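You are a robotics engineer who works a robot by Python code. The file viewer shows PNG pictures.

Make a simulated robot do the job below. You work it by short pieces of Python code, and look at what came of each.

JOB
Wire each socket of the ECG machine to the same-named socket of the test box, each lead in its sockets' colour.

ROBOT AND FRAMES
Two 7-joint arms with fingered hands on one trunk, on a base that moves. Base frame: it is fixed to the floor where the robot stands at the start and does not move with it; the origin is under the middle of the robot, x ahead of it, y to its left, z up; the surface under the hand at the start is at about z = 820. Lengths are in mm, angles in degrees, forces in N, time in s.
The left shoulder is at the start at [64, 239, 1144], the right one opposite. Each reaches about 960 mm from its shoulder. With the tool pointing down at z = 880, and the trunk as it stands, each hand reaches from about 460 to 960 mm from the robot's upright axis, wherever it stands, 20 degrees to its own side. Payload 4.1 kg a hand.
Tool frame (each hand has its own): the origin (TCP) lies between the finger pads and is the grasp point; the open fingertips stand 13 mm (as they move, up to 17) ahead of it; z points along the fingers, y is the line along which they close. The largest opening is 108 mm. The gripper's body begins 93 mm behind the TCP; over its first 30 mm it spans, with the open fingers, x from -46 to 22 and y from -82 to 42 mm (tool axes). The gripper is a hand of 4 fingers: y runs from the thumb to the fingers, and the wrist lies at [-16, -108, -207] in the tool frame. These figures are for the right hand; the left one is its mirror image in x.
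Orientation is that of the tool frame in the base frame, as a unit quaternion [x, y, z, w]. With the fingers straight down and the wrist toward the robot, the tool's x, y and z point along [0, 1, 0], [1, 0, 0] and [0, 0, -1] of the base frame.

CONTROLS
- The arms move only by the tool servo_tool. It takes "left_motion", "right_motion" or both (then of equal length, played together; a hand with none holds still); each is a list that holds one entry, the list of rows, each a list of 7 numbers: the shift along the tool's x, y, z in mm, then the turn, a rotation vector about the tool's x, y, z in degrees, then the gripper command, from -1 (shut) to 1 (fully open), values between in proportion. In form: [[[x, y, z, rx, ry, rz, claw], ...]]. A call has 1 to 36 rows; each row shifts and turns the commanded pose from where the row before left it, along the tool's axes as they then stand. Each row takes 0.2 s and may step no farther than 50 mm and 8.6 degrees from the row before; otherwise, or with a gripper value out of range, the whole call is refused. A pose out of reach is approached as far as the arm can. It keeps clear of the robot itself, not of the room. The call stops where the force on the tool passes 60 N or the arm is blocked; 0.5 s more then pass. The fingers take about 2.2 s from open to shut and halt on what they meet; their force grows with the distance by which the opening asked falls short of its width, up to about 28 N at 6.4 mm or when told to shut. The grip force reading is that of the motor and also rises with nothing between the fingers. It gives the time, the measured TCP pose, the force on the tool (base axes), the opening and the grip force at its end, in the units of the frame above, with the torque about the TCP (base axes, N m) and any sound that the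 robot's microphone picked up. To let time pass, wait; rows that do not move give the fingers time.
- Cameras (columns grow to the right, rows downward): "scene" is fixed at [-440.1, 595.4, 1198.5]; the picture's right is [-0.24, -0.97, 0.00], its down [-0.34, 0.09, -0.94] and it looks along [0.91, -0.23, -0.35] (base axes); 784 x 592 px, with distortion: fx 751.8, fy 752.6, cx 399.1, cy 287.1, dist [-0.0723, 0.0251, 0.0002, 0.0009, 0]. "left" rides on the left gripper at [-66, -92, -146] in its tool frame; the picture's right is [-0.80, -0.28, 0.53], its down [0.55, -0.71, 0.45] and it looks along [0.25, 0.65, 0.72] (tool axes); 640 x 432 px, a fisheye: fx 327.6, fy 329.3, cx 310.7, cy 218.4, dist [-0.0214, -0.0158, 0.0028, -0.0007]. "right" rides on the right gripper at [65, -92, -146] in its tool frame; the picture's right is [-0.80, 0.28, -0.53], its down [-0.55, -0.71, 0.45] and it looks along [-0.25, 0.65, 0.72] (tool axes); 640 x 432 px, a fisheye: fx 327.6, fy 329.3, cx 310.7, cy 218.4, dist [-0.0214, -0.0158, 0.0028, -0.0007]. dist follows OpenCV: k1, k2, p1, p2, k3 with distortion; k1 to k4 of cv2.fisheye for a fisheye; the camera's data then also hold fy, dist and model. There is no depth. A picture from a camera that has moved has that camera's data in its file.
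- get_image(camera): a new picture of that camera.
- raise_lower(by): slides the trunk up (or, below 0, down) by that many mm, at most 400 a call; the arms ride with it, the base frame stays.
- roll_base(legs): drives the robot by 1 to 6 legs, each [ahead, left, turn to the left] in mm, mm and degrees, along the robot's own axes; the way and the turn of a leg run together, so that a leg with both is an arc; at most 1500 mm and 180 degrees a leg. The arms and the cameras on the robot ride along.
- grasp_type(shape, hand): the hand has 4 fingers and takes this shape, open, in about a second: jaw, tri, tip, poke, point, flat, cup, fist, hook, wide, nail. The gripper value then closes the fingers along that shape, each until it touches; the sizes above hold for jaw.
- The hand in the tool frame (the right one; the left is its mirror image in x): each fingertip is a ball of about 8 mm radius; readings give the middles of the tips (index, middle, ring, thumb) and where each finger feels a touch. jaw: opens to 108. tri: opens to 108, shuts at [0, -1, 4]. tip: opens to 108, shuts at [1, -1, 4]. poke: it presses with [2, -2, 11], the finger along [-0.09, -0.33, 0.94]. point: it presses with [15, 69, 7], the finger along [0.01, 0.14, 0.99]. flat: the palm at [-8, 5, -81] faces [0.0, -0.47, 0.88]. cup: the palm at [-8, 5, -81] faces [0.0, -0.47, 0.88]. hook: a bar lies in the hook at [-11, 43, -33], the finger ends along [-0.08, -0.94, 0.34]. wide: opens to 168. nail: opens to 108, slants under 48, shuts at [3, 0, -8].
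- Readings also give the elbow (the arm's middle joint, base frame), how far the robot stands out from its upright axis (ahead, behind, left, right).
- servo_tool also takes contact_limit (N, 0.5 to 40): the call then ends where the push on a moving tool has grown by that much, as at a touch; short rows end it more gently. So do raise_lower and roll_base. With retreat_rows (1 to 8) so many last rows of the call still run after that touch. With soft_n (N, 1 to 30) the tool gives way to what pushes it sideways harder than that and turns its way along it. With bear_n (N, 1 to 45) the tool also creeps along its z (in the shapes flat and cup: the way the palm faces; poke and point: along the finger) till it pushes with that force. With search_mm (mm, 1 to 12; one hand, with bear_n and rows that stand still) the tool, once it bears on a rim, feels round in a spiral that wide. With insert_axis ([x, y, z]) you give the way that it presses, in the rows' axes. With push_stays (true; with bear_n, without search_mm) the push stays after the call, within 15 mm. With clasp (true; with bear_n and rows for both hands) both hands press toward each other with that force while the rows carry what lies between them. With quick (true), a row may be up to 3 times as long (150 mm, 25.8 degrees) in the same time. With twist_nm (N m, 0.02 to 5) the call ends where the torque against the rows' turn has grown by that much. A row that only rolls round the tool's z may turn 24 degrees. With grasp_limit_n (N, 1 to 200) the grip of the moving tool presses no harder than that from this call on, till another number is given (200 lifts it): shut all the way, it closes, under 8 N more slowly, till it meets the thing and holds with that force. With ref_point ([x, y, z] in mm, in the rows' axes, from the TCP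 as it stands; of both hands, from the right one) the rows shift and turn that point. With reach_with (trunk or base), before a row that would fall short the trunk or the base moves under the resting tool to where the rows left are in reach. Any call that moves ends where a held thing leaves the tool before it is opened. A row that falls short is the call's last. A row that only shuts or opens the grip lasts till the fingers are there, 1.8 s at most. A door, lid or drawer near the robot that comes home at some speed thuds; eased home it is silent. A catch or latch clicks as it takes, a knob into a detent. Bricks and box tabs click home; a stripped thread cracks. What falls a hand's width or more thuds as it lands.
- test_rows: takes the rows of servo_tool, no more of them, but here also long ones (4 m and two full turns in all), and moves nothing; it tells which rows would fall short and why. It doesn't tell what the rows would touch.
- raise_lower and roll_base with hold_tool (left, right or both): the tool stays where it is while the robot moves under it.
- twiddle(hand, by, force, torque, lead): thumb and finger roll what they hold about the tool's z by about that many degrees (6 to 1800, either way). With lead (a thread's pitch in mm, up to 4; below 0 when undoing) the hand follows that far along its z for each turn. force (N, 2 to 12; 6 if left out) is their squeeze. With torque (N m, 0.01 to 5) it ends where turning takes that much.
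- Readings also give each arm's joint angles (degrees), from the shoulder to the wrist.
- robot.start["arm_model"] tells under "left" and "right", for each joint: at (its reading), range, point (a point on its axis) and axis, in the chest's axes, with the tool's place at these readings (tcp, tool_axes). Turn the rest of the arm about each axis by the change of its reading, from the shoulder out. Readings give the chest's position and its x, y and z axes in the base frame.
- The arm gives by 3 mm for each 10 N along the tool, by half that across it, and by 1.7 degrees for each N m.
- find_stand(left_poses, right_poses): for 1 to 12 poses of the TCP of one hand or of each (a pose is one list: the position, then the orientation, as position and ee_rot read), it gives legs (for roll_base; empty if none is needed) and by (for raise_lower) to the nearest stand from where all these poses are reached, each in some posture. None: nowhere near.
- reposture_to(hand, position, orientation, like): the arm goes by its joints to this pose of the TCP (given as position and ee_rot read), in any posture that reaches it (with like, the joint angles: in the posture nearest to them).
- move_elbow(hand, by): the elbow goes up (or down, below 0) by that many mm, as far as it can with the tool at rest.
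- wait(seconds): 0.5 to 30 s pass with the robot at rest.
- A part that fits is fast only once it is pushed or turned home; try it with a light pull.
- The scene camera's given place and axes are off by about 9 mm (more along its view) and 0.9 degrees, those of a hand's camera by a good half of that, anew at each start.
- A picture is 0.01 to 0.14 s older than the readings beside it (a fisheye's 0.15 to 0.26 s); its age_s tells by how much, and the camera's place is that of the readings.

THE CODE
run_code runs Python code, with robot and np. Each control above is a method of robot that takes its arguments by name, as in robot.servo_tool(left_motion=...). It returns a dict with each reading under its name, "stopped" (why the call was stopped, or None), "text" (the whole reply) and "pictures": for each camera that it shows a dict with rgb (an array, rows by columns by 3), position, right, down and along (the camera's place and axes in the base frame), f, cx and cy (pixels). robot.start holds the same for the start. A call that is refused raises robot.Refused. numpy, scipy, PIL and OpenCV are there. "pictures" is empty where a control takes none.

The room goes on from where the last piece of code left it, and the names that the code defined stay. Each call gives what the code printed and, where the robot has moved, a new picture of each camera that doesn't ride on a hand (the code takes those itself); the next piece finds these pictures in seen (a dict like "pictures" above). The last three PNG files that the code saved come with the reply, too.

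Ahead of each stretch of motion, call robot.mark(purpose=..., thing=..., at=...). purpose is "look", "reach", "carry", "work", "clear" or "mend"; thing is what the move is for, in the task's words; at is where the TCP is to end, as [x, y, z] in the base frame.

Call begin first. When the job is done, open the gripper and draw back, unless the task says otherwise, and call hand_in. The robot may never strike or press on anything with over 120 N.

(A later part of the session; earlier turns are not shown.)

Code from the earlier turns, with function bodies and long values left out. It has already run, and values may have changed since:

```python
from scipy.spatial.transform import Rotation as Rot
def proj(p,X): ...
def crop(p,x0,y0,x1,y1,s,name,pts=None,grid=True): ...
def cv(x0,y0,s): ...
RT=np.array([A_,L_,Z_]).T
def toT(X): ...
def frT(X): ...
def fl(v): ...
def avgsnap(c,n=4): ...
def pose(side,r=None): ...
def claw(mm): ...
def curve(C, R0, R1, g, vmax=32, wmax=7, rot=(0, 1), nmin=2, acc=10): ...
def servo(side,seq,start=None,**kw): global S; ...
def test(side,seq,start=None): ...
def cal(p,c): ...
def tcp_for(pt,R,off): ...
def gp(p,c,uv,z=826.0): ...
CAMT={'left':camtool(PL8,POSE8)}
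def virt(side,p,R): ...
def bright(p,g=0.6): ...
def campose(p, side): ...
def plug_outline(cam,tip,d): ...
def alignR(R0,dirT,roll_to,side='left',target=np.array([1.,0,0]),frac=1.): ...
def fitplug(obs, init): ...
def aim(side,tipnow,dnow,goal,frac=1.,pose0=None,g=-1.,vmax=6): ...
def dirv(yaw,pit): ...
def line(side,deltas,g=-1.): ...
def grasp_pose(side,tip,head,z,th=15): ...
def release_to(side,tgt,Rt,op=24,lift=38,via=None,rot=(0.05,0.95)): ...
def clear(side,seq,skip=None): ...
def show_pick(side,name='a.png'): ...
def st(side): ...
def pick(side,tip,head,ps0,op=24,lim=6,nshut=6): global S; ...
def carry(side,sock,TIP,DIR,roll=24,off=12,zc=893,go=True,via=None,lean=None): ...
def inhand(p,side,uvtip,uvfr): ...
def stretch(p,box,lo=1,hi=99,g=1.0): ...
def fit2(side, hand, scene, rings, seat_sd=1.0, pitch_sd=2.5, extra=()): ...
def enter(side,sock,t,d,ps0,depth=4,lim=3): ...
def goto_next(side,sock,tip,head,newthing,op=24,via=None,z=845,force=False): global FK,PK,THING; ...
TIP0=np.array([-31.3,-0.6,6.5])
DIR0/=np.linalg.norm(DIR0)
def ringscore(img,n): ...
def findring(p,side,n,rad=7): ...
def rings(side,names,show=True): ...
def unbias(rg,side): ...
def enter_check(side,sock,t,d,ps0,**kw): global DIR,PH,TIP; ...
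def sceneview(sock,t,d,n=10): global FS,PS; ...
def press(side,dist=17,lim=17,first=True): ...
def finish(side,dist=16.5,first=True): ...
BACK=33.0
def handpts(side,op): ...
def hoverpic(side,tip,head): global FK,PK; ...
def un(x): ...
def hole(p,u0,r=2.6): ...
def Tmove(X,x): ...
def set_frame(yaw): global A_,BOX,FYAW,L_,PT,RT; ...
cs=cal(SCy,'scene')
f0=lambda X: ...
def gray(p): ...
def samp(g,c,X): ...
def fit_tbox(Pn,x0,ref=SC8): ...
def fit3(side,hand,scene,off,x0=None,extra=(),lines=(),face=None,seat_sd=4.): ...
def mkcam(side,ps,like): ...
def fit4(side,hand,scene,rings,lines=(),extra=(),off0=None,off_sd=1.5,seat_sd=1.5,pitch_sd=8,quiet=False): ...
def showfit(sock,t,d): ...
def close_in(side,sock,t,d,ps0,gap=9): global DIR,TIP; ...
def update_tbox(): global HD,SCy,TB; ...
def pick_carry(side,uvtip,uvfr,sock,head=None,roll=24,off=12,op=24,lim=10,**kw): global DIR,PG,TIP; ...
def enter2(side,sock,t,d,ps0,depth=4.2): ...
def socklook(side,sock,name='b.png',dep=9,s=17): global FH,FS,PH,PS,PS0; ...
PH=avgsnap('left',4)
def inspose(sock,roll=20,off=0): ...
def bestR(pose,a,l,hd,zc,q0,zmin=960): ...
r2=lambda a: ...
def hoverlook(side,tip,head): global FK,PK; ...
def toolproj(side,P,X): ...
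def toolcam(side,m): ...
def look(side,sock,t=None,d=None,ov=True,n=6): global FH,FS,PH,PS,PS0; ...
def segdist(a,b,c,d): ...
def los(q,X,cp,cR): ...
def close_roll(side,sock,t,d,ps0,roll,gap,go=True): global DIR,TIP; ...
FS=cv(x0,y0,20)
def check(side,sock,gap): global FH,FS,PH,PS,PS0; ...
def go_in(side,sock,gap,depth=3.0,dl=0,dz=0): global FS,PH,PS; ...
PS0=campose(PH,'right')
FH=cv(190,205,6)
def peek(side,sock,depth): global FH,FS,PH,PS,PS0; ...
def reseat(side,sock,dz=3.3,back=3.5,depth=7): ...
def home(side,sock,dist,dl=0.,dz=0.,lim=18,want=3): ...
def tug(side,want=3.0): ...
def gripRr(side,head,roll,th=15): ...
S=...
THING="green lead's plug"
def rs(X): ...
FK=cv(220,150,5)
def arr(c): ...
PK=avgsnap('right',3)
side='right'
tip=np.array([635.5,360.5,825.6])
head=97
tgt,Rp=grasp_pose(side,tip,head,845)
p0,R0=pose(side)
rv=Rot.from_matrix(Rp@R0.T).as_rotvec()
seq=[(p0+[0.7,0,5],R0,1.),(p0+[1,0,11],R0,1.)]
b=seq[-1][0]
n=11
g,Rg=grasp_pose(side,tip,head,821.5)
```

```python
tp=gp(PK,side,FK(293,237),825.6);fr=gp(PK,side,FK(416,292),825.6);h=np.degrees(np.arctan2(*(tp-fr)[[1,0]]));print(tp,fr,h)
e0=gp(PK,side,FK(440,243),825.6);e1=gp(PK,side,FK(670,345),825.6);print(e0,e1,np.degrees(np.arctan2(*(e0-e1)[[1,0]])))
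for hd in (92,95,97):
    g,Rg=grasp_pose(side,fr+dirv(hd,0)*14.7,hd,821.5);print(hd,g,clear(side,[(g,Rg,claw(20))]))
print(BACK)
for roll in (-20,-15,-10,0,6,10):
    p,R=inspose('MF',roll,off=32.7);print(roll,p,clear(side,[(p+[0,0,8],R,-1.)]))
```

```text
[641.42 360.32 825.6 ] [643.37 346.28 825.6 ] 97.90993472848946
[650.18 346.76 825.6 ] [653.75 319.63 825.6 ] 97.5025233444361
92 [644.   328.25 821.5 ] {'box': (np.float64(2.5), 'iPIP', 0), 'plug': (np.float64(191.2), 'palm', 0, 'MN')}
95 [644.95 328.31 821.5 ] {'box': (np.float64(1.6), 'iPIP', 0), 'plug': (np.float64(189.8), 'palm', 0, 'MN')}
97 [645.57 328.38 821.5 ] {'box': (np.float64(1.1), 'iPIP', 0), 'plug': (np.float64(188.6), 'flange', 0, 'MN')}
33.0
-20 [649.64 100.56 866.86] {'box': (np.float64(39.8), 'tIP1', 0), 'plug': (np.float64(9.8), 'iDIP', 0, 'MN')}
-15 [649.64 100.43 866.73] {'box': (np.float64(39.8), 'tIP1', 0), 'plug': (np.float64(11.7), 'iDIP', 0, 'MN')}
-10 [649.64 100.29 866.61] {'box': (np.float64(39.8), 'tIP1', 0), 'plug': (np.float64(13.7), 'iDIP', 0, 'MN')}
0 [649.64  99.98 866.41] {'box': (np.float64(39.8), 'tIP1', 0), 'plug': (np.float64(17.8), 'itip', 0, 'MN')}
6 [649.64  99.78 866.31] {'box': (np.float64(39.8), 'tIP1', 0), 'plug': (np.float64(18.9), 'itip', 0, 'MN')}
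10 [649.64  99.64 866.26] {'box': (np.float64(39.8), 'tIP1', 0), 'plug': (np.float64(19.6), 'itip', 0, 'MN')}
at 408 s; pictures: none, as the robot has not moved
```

```python
GROLL=0
def grasp_pose(side,tip,head,z,th=15):
    R=gripRr(side,head,GROLL,th);d=dirv(head,0);g=np.array(tip,float)-d*BACK
    sg=1 if side=='left' else -1
    p=np.array([g[0],g[1],0])-R@np.array([-1.5*sg,0,-6.6]);p[2]=z
    return p,R
GROLL=4
tipg=fr+dirv(96,0)*14.7+[-1.2,0,0]
g,Rg=grasp_pose(side,tipg,96,821.5);print(g,Rg,clear(side,[(g,Rg,claw(20))]))
if clear(side,[(g,Rg,claw(20))])['box'][0]>3:
    pick(side,tipg,96,campose(PK,side),op=20,lim=6)
    PG=avgsnap(side,2);crop(bright(PG,.8),245,225,345,295,8,'c.png')
GROLL=0
```

```text
[644.53 328.39 821.5 ] [[-0.12  0.99  0.04]
 [ 0.96  0.1   0.26]
 [ 0.26  0.07 -0.96]] {'box': (np.float64(5.0), 'iPIP', 0), 'plug': (np.float64(189.7), 'palm', 0, 'MN')}
t 409.5 stop None T [644.17 328.31 820.2 ] F [-0.1   0.26  2.5 ] gap 19.7 gf 0.1 q [ -6.  23.  15.  83.  18. -40.  30.] elb [ 207.  154. 1066.] chest z 1419.7
   err [-0.36 -0.08 -1.3 ] [ 0.15 -0.13  0.25]
t 412.3 stop None T [644.67 328.2  819.8 ] F [-0.29  0.34  2.  ] gap 7.1 gf 5.5 q [ -6.  23.  15.  83.  18. -40.  30.] elb [ 211.  156. 1068.] chest z 1419.7
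   tips [3.4, 9.0, -6.5] [0.6, -13.4, -8.6] touch [[2.7, 5.4, -6.3], None, None, [1.4, -7.3, -6.0]] []
at 412 s; pictures: scene, c.png
```

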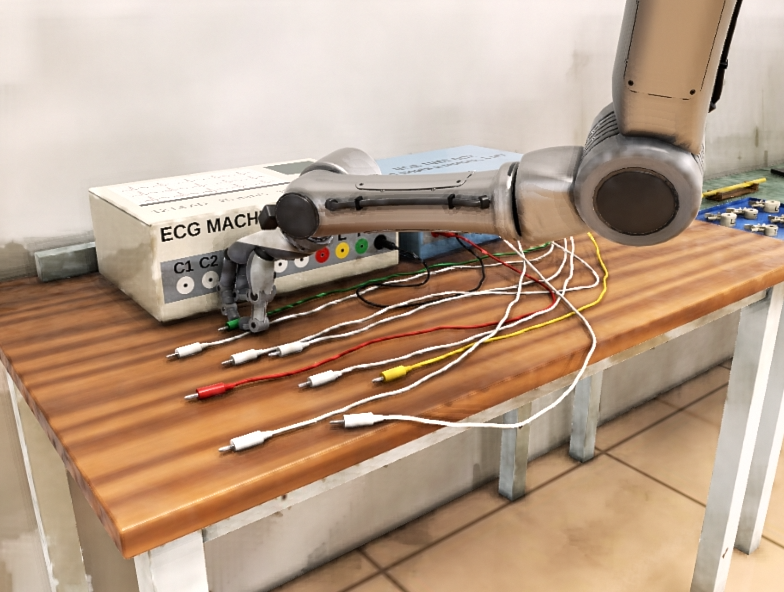

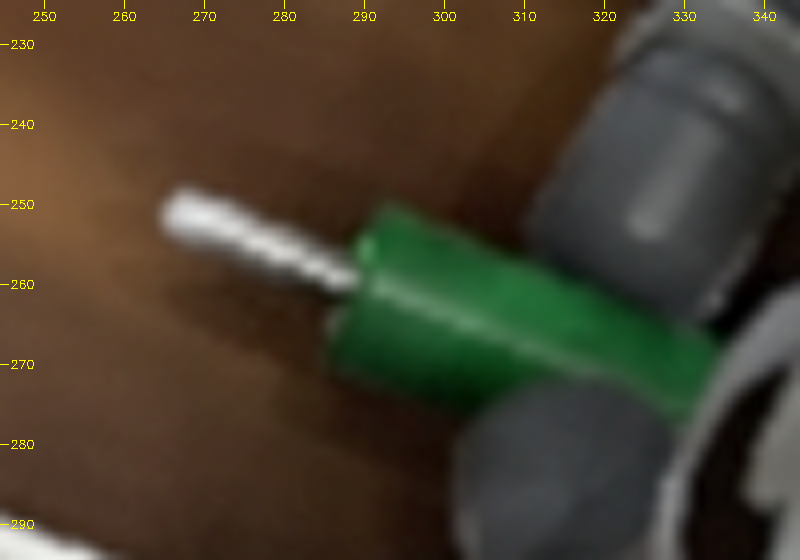

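```python
def carry(side,sock,TIP,DIR,roll=24,off=12,zc=893,go=True,via=None,dz=0,c1=None):
    p0,R0=pose(side)
    Ri=alignR(Rot.from_euler('z',-np.degrees(np.arctan2(*(R0@DIR)[[1,0]])),degrees=True).as_matrix()@R0,DIR,roll,side)
    tgt=tcp_for(PT[sock]-[off,0,-dz],Ri,TIP)
    sg=1 if side=='left' else -1
    bk=1. if p0[0]>630 else 0.
    seq=[(p0+[-0.5*bk,0,4],R0,-1.),(p0+[-2*bk,1*sg,12],R0,-1.),(p0+[-6*bk,3*sg,22],R0,-1.)]
    b=seq[-1][0]
    c1=np.array([b[0]-(45 if b[0]>600 else 0),b[1]+25*sg,zc+15]) if c1 is None else np.array(c1,float)
    c2=np.array([tgt[0]-70,tgt[1]-25*sg,zc+10]) if via is None else np.array(via,float)
    seq+=curve([b,c1,c2,tgt],R0,Ri,-1.,vmax=28,wmax=5.5,rot=(0.08,0.92),acc=8)
    cl=clear(side,seq);tx=test(side,seq).split('\n')[0];print(len(seq),cl,tx)
    if go and cl['box'][0]>0 and cl.get('plug',(9,))[0]>-2 and 'every row' in tx:
        robot.mark(purpose="carry",thing=THING+" to socket "+sock[1:]+(" of the test box" if sock[0]=='T' else " of the ECG machine"),at=fl(frT(tgt)))
        servo(side,seq);st(side);return True
    return False
sg=np.array([-1,1,1.]);TIP=TIP0*sg;DIR=DIR0*sg
if carry(side,'MF',TIP,DIR,roll=-17,off=18,dz=5,via=[515,135,905]):look(side,'MF',n=10)
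```

```text
27 {'box': (np.float64(8.5), 'rMCP', 0), 'plug': (np.float64(9.0), 'iDIP', 26, 'MN')} every row is in reach
t 418.3 stop None T [649.02  99.65 870.3 ] F [ 0.01 -0.22  0.2 ] gap 5.6 gf 5.2 q [  3.  22.  43.  78.  -8. -86. 103.] elb [ 252.  193. 1075.] chest z 1419.9
   err [-0.61 -0.84 -1.48] [ 0.29  0.18 -0.06]
   tips [3.4, 9.0, -6.5] [0.6, -13.4, -8.6] touch [[1.9, 4.8, -5.6], None, None, [1.1, -5.9, -7.0]] []
predicted socket - tip [18.53 -1.91 -4.2 ] [ 1.   -0.   -0.01]
at 418 s; pictures: scene, a.png, b.png
```

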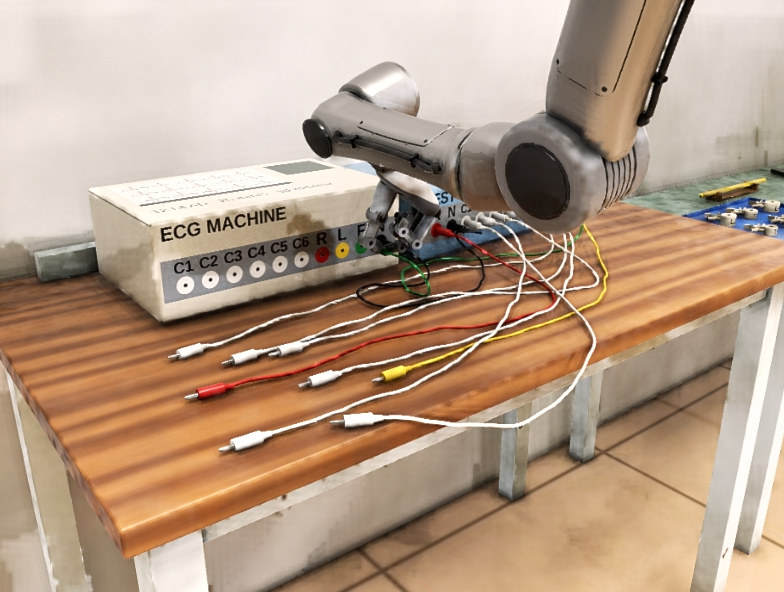

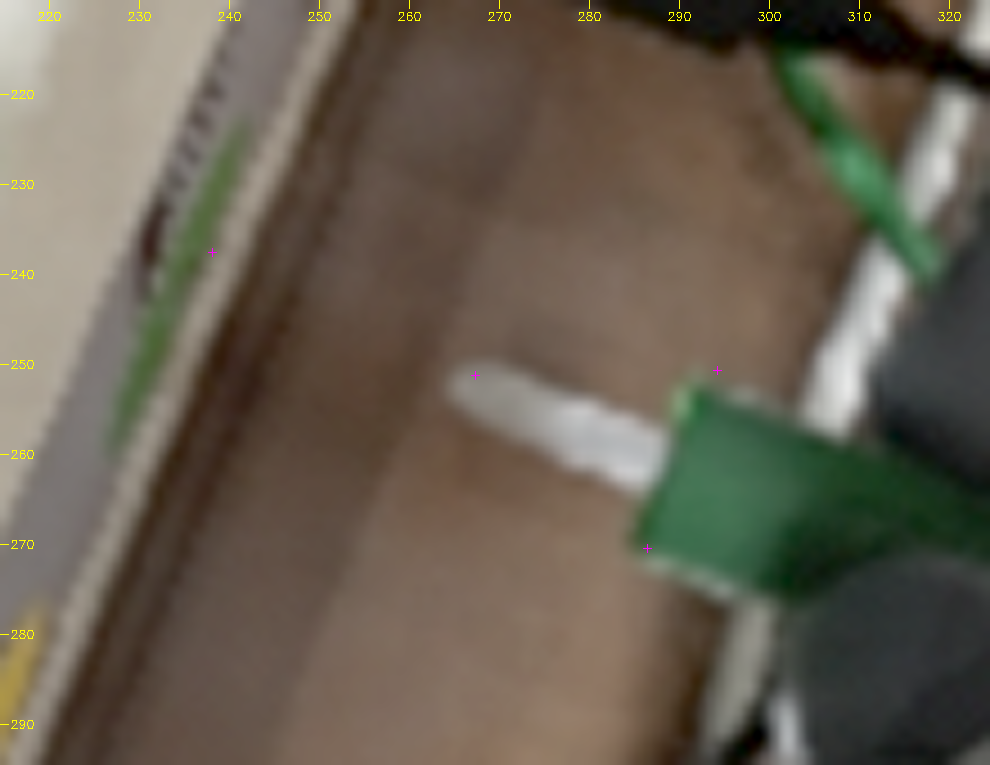

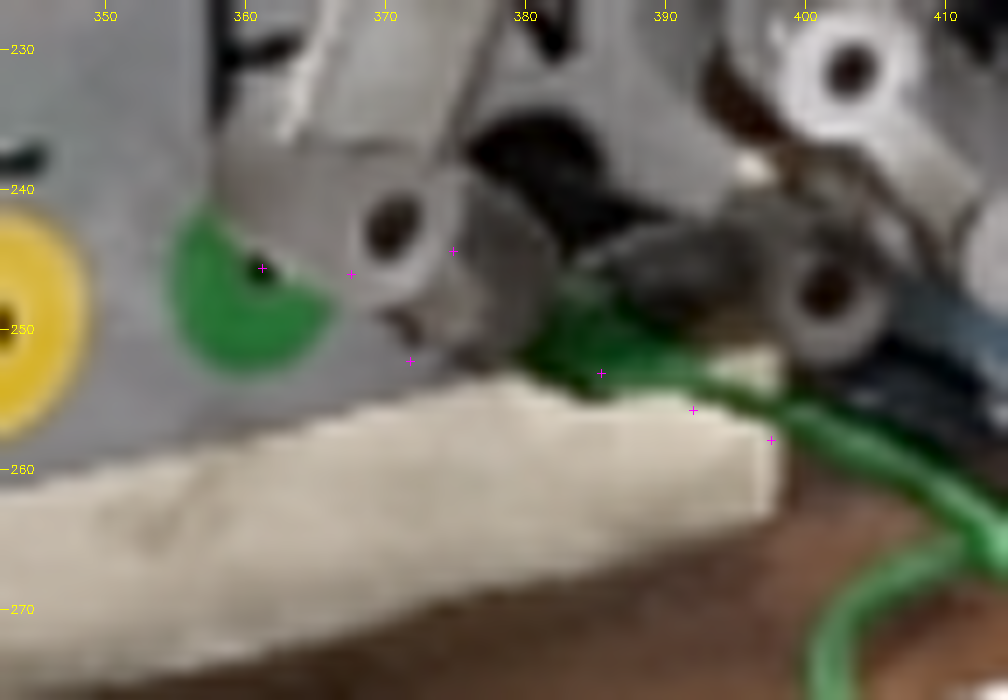

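```python
rg=unbias(rings('right',['MF','ML','MR','MC6'],show=True),'right')
t,d,ps0=fit4(side,[(0,FH(447,381),.8),(14.7,FH(664,466),.5)],[(42.5,FS(606,345),.6)],rg,lines=[('scene',FS(692,381),.4),('scene',FS(771,408),.7)],off_sd=2.)
print(PT['MF']-t)
showfit('MF',t,d)
```

```text
ring MF [-4.2  4. ] 33.1
ring ML [-4.  4.] 100.1
ring MR [-3.8  4.2] 39.8
ring MC6 [-4.4  7. ] 74.3
tip [682.21  98.49 870.85] yaw,pitch [-0.61 -3.95] cam off [-0.45 -3.45 -1.81] sd [0.34 0.82 2.43 1.75 2.74] 
res [-0.3 -0.3  0.1  0.1  0.4  1.3 -0.  -0.4  0.5 -0.3 -0.2  0.9 -0.5  1.3  0.6 -2.7  0.9 -2.4 -0.6 -1.  -1.3  0.4] 
in tool [32.8  -1.73  7.03] [ 0.95 -0.02  0.32] seat [ 0.   -0.97 -3.88]
[17.33  0.5  -2.58]
at 418 s; pictures: c.png, b.png
```

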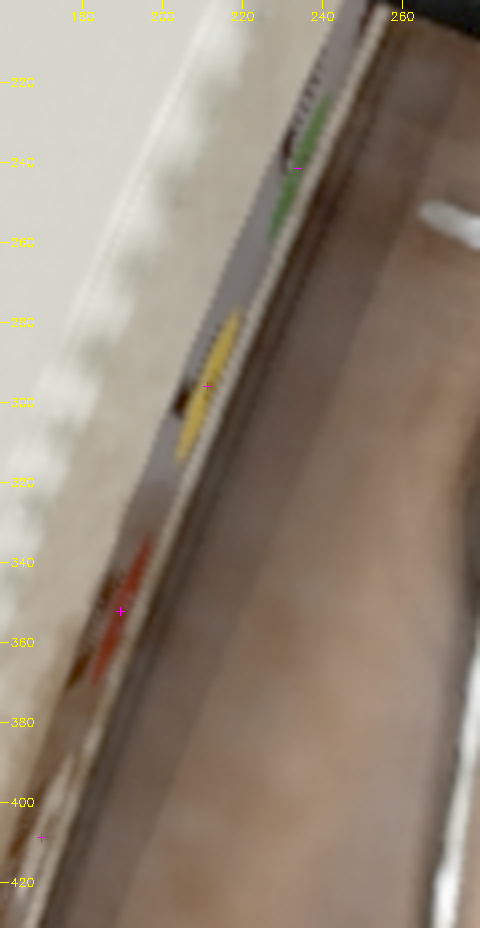

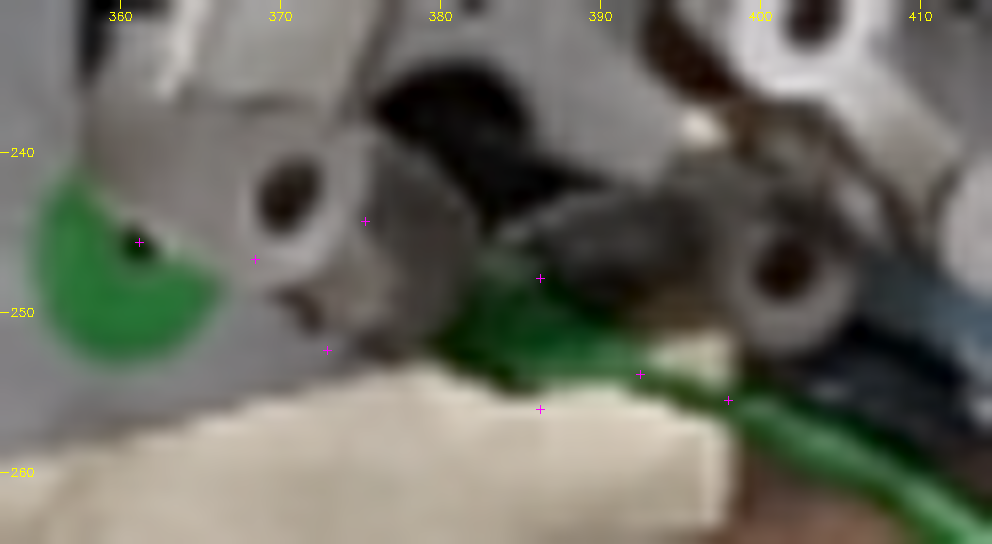

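```python
pg=campose(PG,side);FG=cv(245,225,8)
for uv in (FG(163,208),FG(355,287)):
    x=gp(PG,side,uv,825.6);print(x,pg[1].T@(x-pg[0]))
print(pg[0],PS0[0],pose(side)[0])
rg.pop('MC6',None)
for psd in (1.5,3):
    t,d,ps0=fit4(side,[(0,FH(447,381),.8),(14.7,FH(664,466),.5)],[(42.5,FS(606,345),.6)],rg,lines=[('scene',FS(692,381),.4),('scene',FS(771,408),.7)],off_sd=3.5,pitch_sd=psd)
    print(PT['MF']-t)
u=proj(cs,frT(PT['MF']))[0];x0=int(u[0]);y0=int(u[1])-8
PS=avgsnap('scene',24)
crop(bright(PS,.5),x0,y0,x0+44,y0+26,24,'b.png');FS=cv(x0,y0,24)
```

```text
[637.39 360.93 825.6 ] [33.23 -2.57  4.26]
[639.59 346.73 825.6 ] [19.36 -1.89  0.56]
[643.79 328.23 821.23] [649.1  102.45 871.16] [649.02  99.65 870.3 ]
tip [681.93  99.13 874.33] yaw,pitch [ 0.05 -0.49] cam off [-0.74 -2.97  0.9 ] sd [0.36 0.66 1.44 1.55 1.64] 
res [-0.3 -0.4  0.   0.2  0.5  0.4 -0.2  0.2  0.2  0.2  0.   0.2  0.1 -0.6  0.4 -1.2  0.5 -0.6 -0.4  0.2] 
in tool [32.97 -2.13  6.37] [ 0.96 -0.05  0.26] seat [ 0.   -0.38 -2.65]
[17.61 -0.14 -6.06]
tip [681.92  99.02 873.9 ] yaw,pitch [-0.16 -1.  ] cam off [-0.73 -2.98  0.83] sd [0.36 0.77 2.14 1.7  2.44] 
res [-0.2 -0.4  0.   0.2  0.5  0.5 -0.2  0.1  0.2  0.1  0.   0.2  0.1 -0.5  0.4 -1.2  0.4 -0.6 -0.4  0.2] 
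in tool [32.88 -1.91  6.67] [ 0.96 -0.04  0.27] seat [ 0.   -0.38 -2.58]
[17.62 -0.03 -5.63]
at 418 s; pictures: b.png
```

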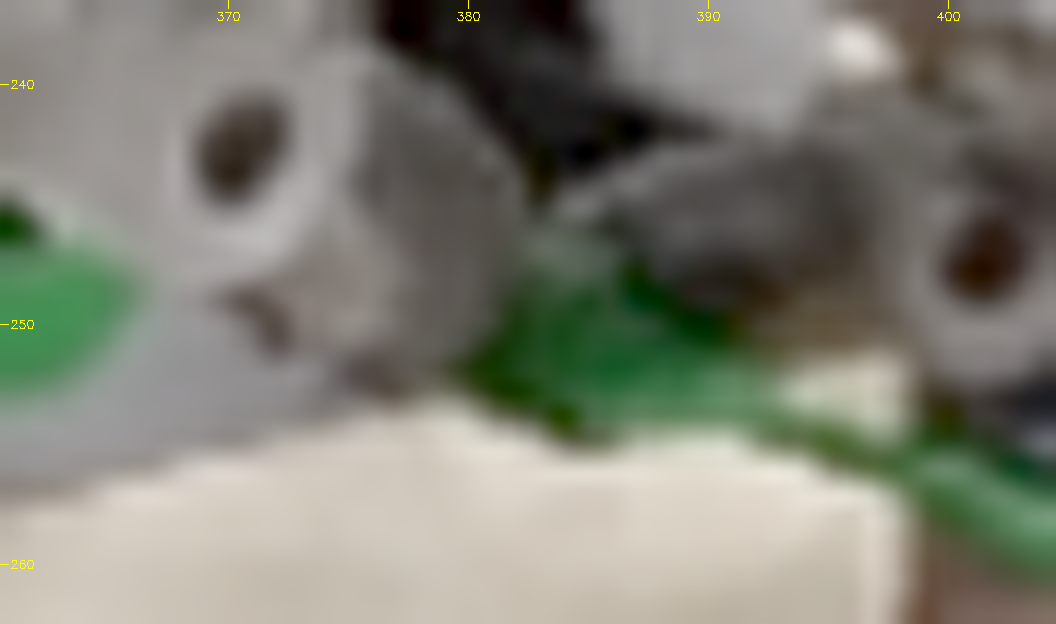

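```python
t=t+[0,0.05,0.2]
seq=close_roll(side,'MF',t,d,ps0,8,6)
check(side,'MF',6)
rg=unbias(rings('right',['MF','ML','MR'],show=False),'right')
```

```text
6 {'box': (np.float64(29.7), 'tIP1', 5), 'plug': (np.float64(8.5), 'iDIP', 2, 'MN')} every row is in reach
t 419.9 stop None T [658.99  97.47 864.1 ] F [ 0.46 -0.2   0.3 ] gap 5.6 gf 6.0 q [  5.  22.  29.  66. -31. -83. 118.] elb [ 260.  208. 1074.] chest z 1420.4
   err [-1.04 -0.64 -1.61] [-0.21 -0.24 -0.24]
   tips [3.4, 9.0, -6.5] [0.6, -13.4, -8.6] touch [[2.5, 5.4, -6.4], None, None, [1.0, -6.3, -6.6]] []
ring MF [-5.6  1. ] 10.0
ring ML [-6.6  3. ] 32.9
ring MR [-7.   3.6] 21.6
at 420 s; pictures: scene, b.png, a.png
```

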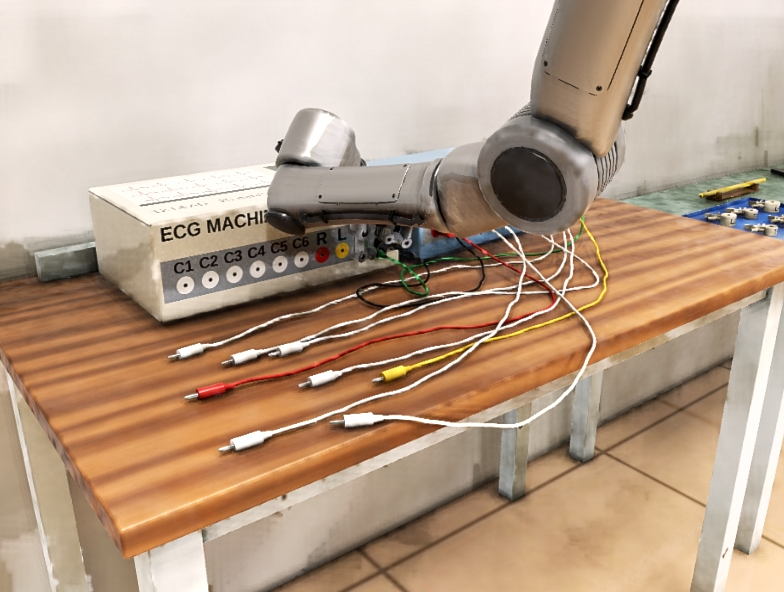

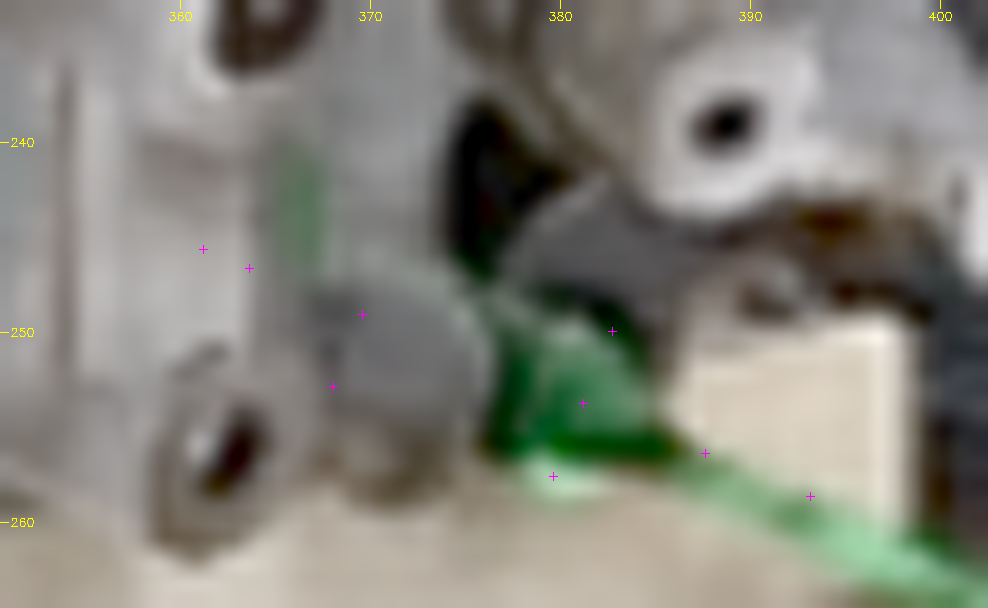

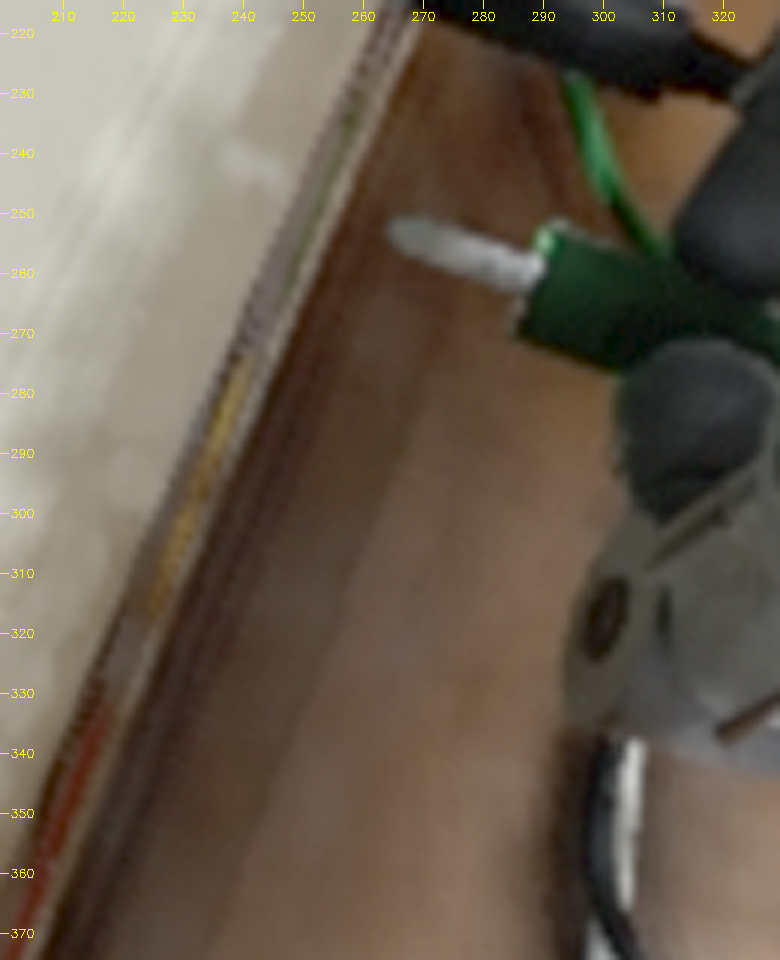

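```python
rg['MF']=FH(323,203)
t2,d2,ps2=fit4(side,[(0,FH(388,231),.8),(14.7,FH(531,277),.5)],[(42.5,FS(572,397),.7)],{k:rg[k] for k in ('MF','ML','MR')},lines=[('scene',FS(680,452),.6)],off_sd=3.5,pitch_sd=1.5)
print(PT['MF']-t2)
```

```text
tip [693.77  98.9  868.75] yaw,pitch [0.52 0.71] cam off [-2.04 -2.3   1.4 ] sd [0.32 1.08 1.23 1.78 1.32] 
res [-0.6 -1.7  0.1  1.3  1.   0.4 -0.9  0.8  0.1 -0.1  0.1 -0.2 -0.6  0.1 -1.   0.6 -0.4 -0.2  0.1] 
in tool [33.01 -2.1   6.62] [ 0.96 -0.06  0.26] seat [ 0.   -0.1  -2.28]
[ 5.77  0.09 -0.48]
at 420 s; pictures: none, as the robot has not moved
```

```python
go_in(side,'MF',5.8,depth=3.5,dl=0.2,dz=0.2)
```

```text
t 421.5 stop stopped in row 5 (right hand): the force on the tool changed by as much as was asked; the commanded pose now lies on the row's line, as far along as the tool got T [668.15  97.71 864.5 ] F [-0.82  0.36 -0.7 ] gap 5.6 gf 6.6 q [  6.  23.  29.  64. -31. -83. 118.] elb [ 267.  208. 1080.] chest z 1420.4
   err [-0.13  0.04  0.2 ] [ 0.09 -0.14  0.02]
   tips [3.4, 9.0, -6.5] [2.1, -12.3, -9.1] touch [[2.4, 5.4, -5.2], None, None, [1.1, -6.1, -6.9]] []
at 421 s; pictures: scene, a.png, b.png
```

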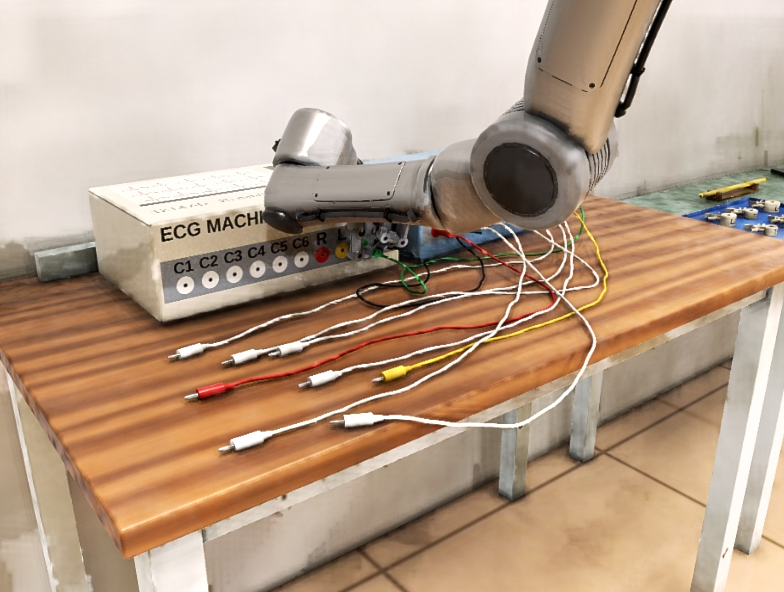

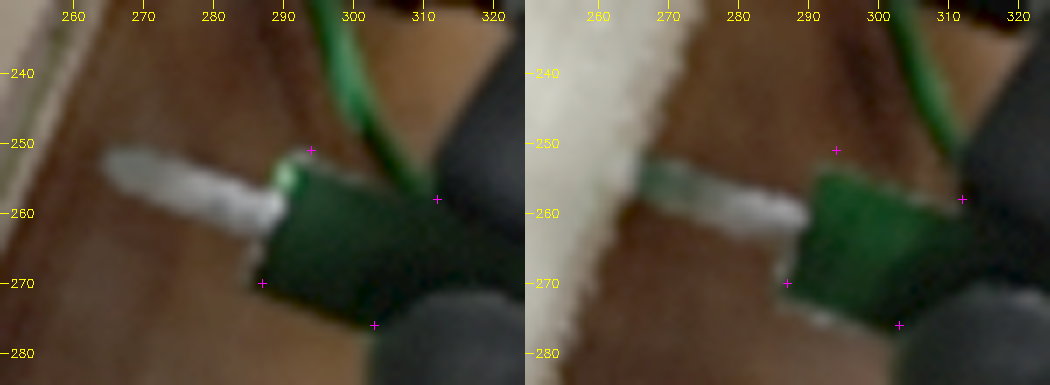

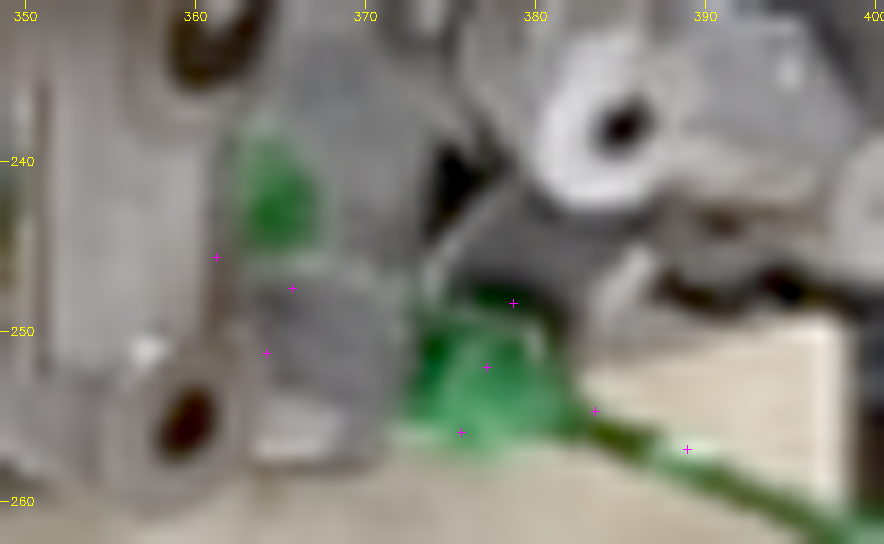

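```python
ok=home(side,'MF',18.5,dl=0.3,dz=-0.2);print(ok)
```

```text
t 424.2 stop None T [679.98  98.54 864.2 ] F [-15.13   0.84   1.3 ] gap 4.7 gf 20.3 q [  8.  24.  29.  60. -30. -82. 119.] elb [ 285.  212. 1085.] chest z 1418.8
   err [-6.68  0.52 -0.1 ] [-0.04  0.25 -0.16]
   tips [2.5, 8.2, -7.8] [2.1, -12.3, -9.1] touch [[0.7, 4.5, -5.0], None, None, [0.0, -5.7, -2.6]] []
False
at 424 s; pictures: scene, a.png, b.png
```

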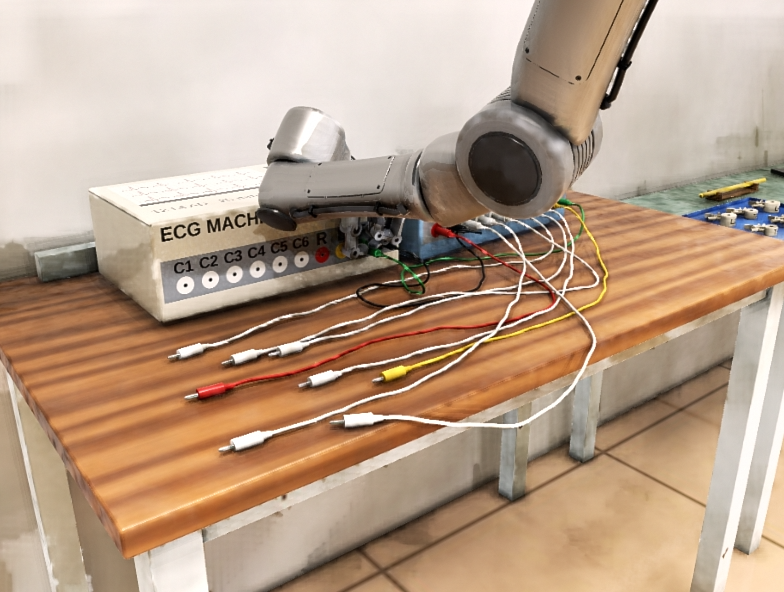

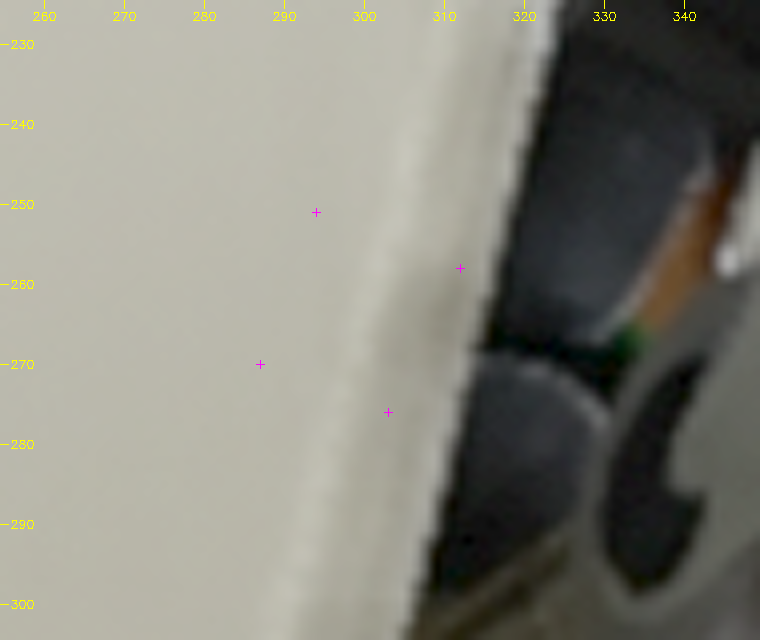

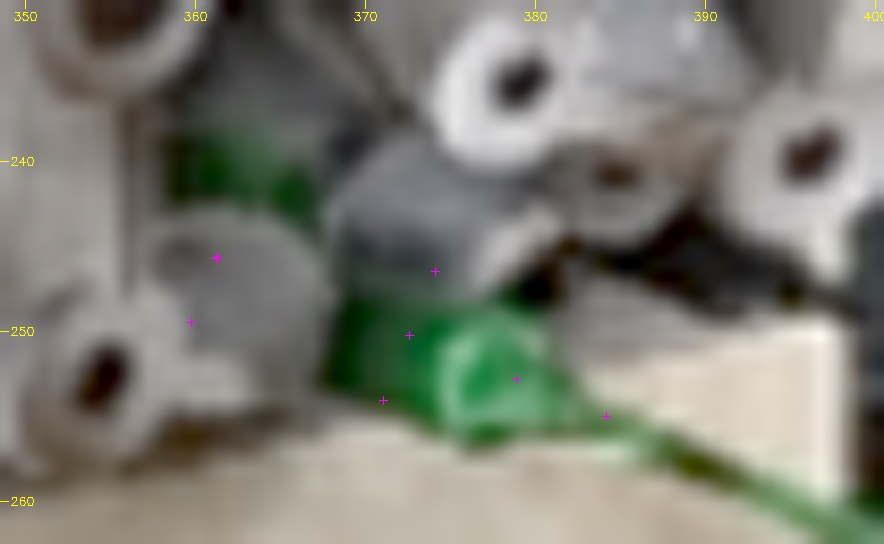

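```python
print(S['text'])
print([k for k in S.keys()])
print(toT(S['right_ft_torque']) if 'right_ft_torque' in S else None)
PS=avgsnap('scene',30)
so=PT['MF'];u=proj(cs,frT(so))[0];x0=int(u[0])-22;y0=int(u[1])-22
crop(bright(PS,.55),x0,y0,x0+72,y0+48,16,'b.png',pts=proj(cs,frT([so-[s,0,0] for s in (0,14.7,42.5,57.5)])));FS=cv(x0,y0,16)
crop(bright(PH,.6),200,120,460,400,3.5,'a.png')
```

```text
time: 424.2
left_position: [-597.7, 960.3, 1181.1]
left_ee_rot: [-0.444, 0.803, 0.263, 0.296]
left_ft_force: [-0.7, 0.1, -0.2]
left_torque: [0.02, 0.03, -0.02]
left_finger_gap: 39.0
left_grasp_force: 0.1
left_shape: tip
left_fingertips: [[-0.6, 26.7, 4.1], [9.1, -4.4, -51.8], [26.3, -7.8, -60.0], [2.4, -27.2, 2.7]]
left_joint angles: [-3.5, 27.6, 10.0, 130.8, -10.9, -80.6, 93.3]
left_elbow: [-638.3, 508.8, 1080.9]
right_position: [583.3, 363.1, 864.2]
right_ee_rot: [0.97, 0.187, 0.151, 0.044]
right_ft_force: [-14.2, -5.3, 1.3]
right_torque: [0.02, -0.07, 0.04]
right_finger_gap: 4.7
right_grasp_force: 20.3
right_shape: nail
right_fingertips: [[2.5, 8.2, -7.8], [-10.1, -2.4, -63.4], [-26.5, -4.8, -70.8], [2.1, -12.3, -9.1]]
right_touch: [[0.7, 4.5, -5.0], -, -, [0.0, -5.7, -2.6]]
right_joint angles: [7.6, 24.4, 28.9, 59.8, -30.4, -81.5, 118.8]
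right_elbow: [175.8, 308.1, 1085.1]
right joints allow a turn about the tool's z of: [80.0, -220.0]
trunk travel left (down, up): [-927.0, 13.0]
robot x, y, heading: [-268.3, 300.3, 71.0]
stands out: [537.0, 289.0, 583.0, 812.0]
chest position: [-264.7, 300.9, 1418.8]
chest axes: [[0.3238, 0.9461, -0.0008], [-0.9461, 0.3238, -0.0014], [-0.0011, 0.0012, 1.0]]
['stopped', 'text', 'time', 'left_position', 'left_ee_rot', 'left_ft_force', 'left_torque', 'left_finger_gap', 'left_grasp_force', 'left_shape', 'left_fingertips', 'left_joint angles', 'left_elbow', 'right_position', 'right_ee_rot', 'right_ft_force', 'right_torque', 'right_finger_gap', 'right_grasp_force', 'right_shape', 'right_fingertips', 'right_touch', 'right_joint angles', 'right_elbow', "right joints allow a turn about the tool's z of", 'trunk travel left (down, up)', 'robot x, y, heading', 'stands out', 'chest position', 'chest axes', 'pictures']
None
at 424 s; pictures: b.png, a.png
```

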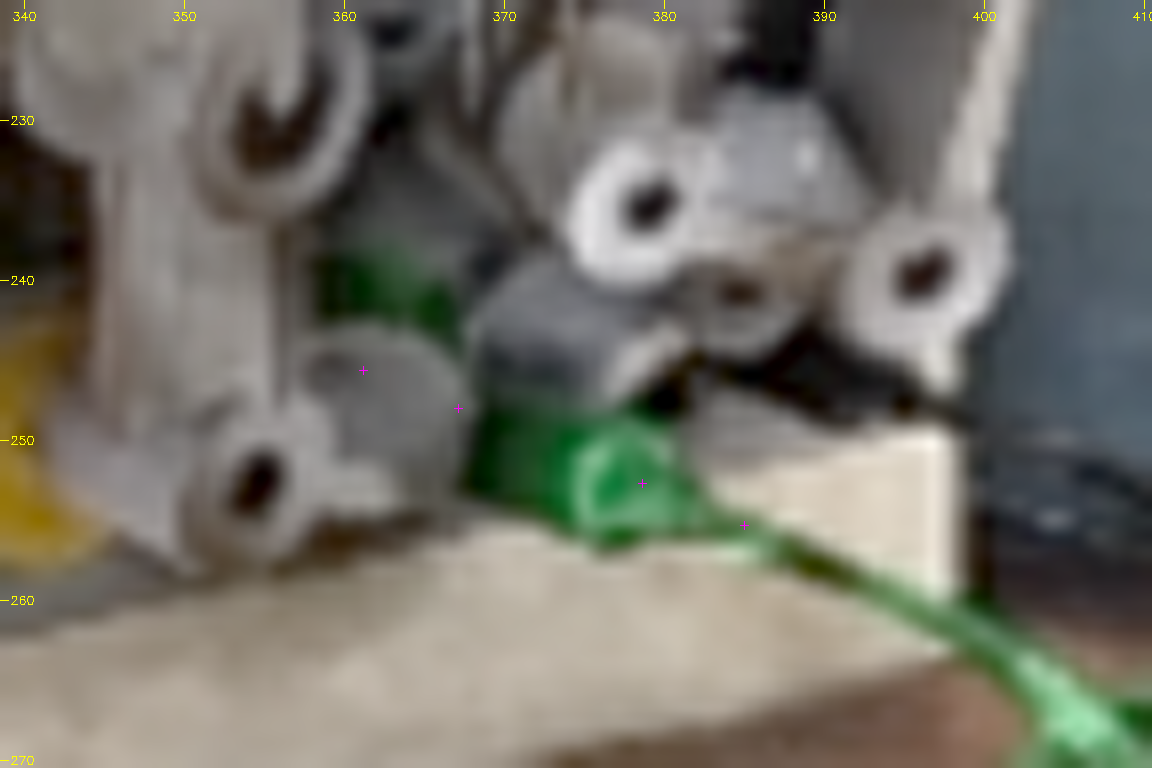

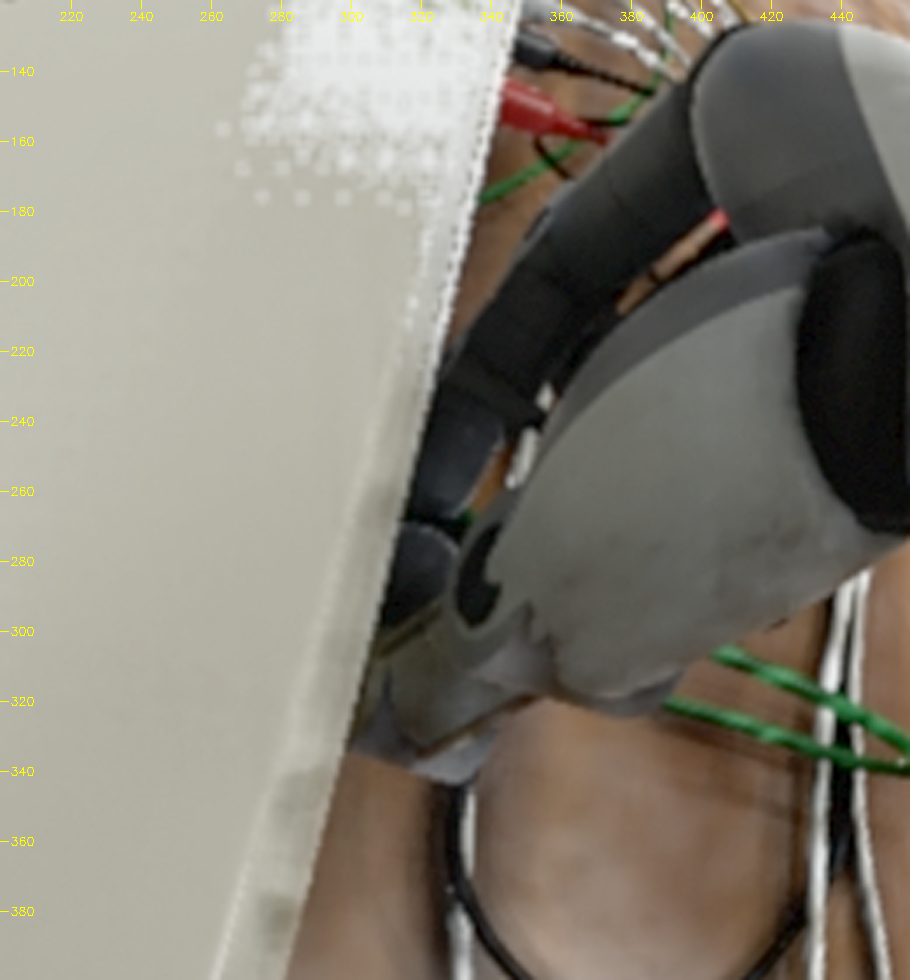

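```python
robot.mark(purpose="mend",thing=THING+", backed off the rim of socket F",at=fl(frT(pose(side)[0]+[-10,0,0])))
seq=line(side,[[-4,0,0],[-8,0,0],[-11,0,0],[-14,0,0],[-16,0,0]])
servo(side,seq,grasp_limit_n=8);st(side)
check(side,'MF',8)
```

```text
t 425.5 stop None T [669.9   98.69 864.2 ] F [-0.54  0.02 -0.6 ] gap 5.2 gf 3.3 q [  6.  23.  29.  63. -31. -82. 118.] elb [ 267.  208. 1078.] chest z 1419.2
   err [5.92 0.16 0.  ] [ 0.07 -0.15  0.04]
   tips [3.3, 9.4, -7.0] [2.1, -12.3, -9.1] touch [[2.7, 5.1, -5.6], None, None, [-0.5, -6.1, -3.1]] []
at 426 s; pictures: scene, b.png, a.png
```

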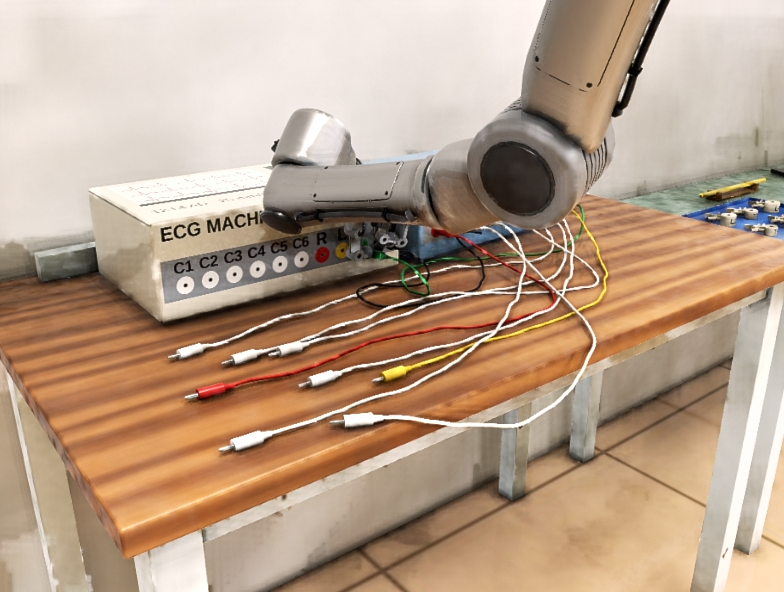

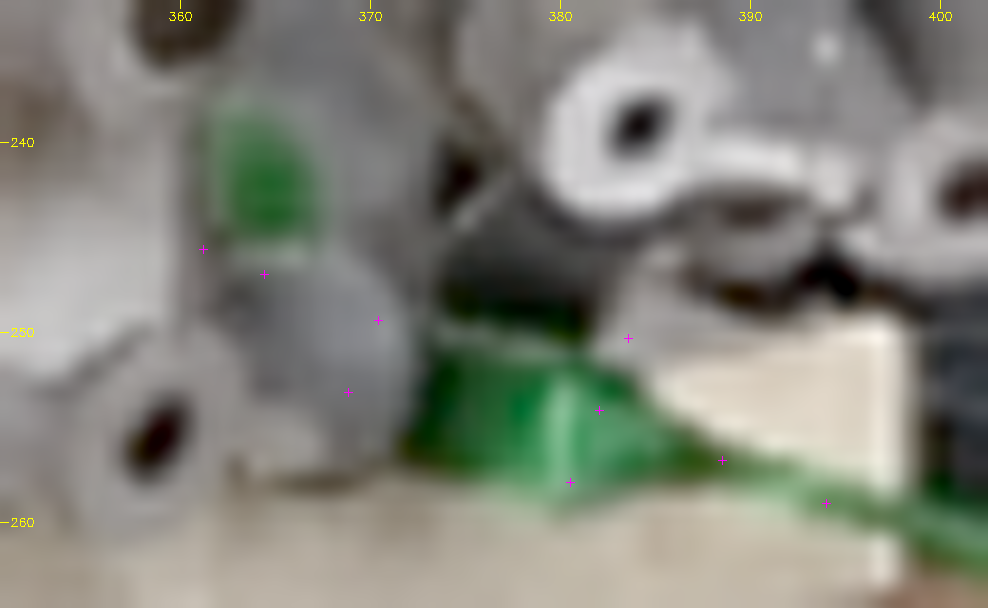

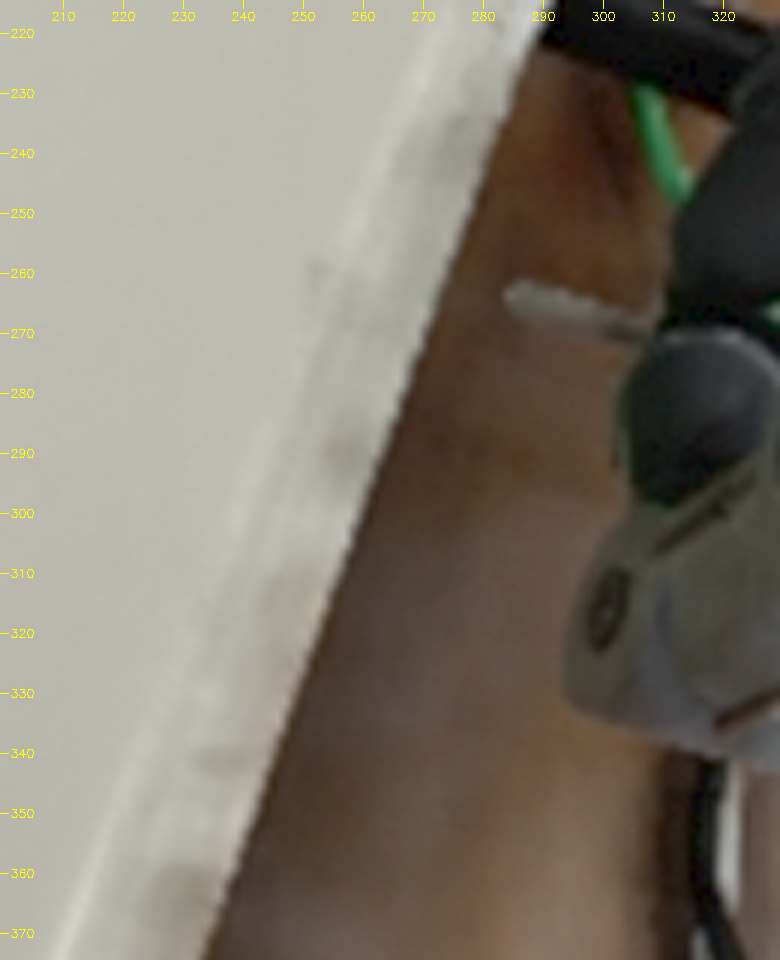

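```python
PS=avgsnap('scene',40);PH=avgsnap(side,6)
so=PT['MF'];u=proj(cs,frT(so))[0];x0=int(u[0])+4;y0=int(u[1])-4
crop(bright(PS,.55),x0,y0,x0+40,y0+24,26,'b.png',pts=proj(cs,frT([so-[s,0,0] for s in (30,50,65)])));FS=cv(x0,y0,26)
print(ps2[0],pose(side)[0],campose(PH,side)[0])
print(np.degrees(Rot.from_matrix(campose(PH,side)[1]@ps2[1].T).as_rotvec()),np.degrees(Rot.from_matrix(pose(side)[1]@ps2[1].T).as_rotvec()))
def camat(p,side,pos,R):
    c=dict(p);cR=R@CAMT[side][1];cp=pos+R@CAMT[side][0]
    c['position']=frT(cp);M=RT@cR;c['right']=M[:,0];c['down']=M[:,1];c['along']=M[:,2];return c
c0=camat(PH,side,*campose(PH,side));print(c0['position']-PH['position'],c0['right']-PH['right'])
pp=ps2[0]+(pose(side)[0]-np.array([658.99,97.47,864.1]))
ch=cal(camat(PH,side,pp,ps2[1]),side)
N=PT['MN']
pts=np.r_[proj(ch,frT([[699.5,l,952] for l in (170,160,150,140,130)])),plug_outline(ch,N+[14.7,0,0],np.array([1.,0,0]))[[7,8]],plug_outline(ch,N-[4,0,0],np.array([1.,0,0]))[[7,8]],proj(ch,frT([N-[43,0,0],so,so-[8,0,0],so-[20,0,0]]))]
crop(bright(PH,.55),250,200,350,300,10,'a.png',pts=pts);FH=cv(250,200,10)
```

```text
[660.15  98.14 866.17] [669.9   98.69 864.2 ] [670.22 100.77 863.58]
[ 0.18 -0.11  0.03] [ 0.03 -0.07 -0.  ]
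[-0. -0.  0.] [ 0.  0. -0.]
at 426 s; pictures: b.png, a.png
```

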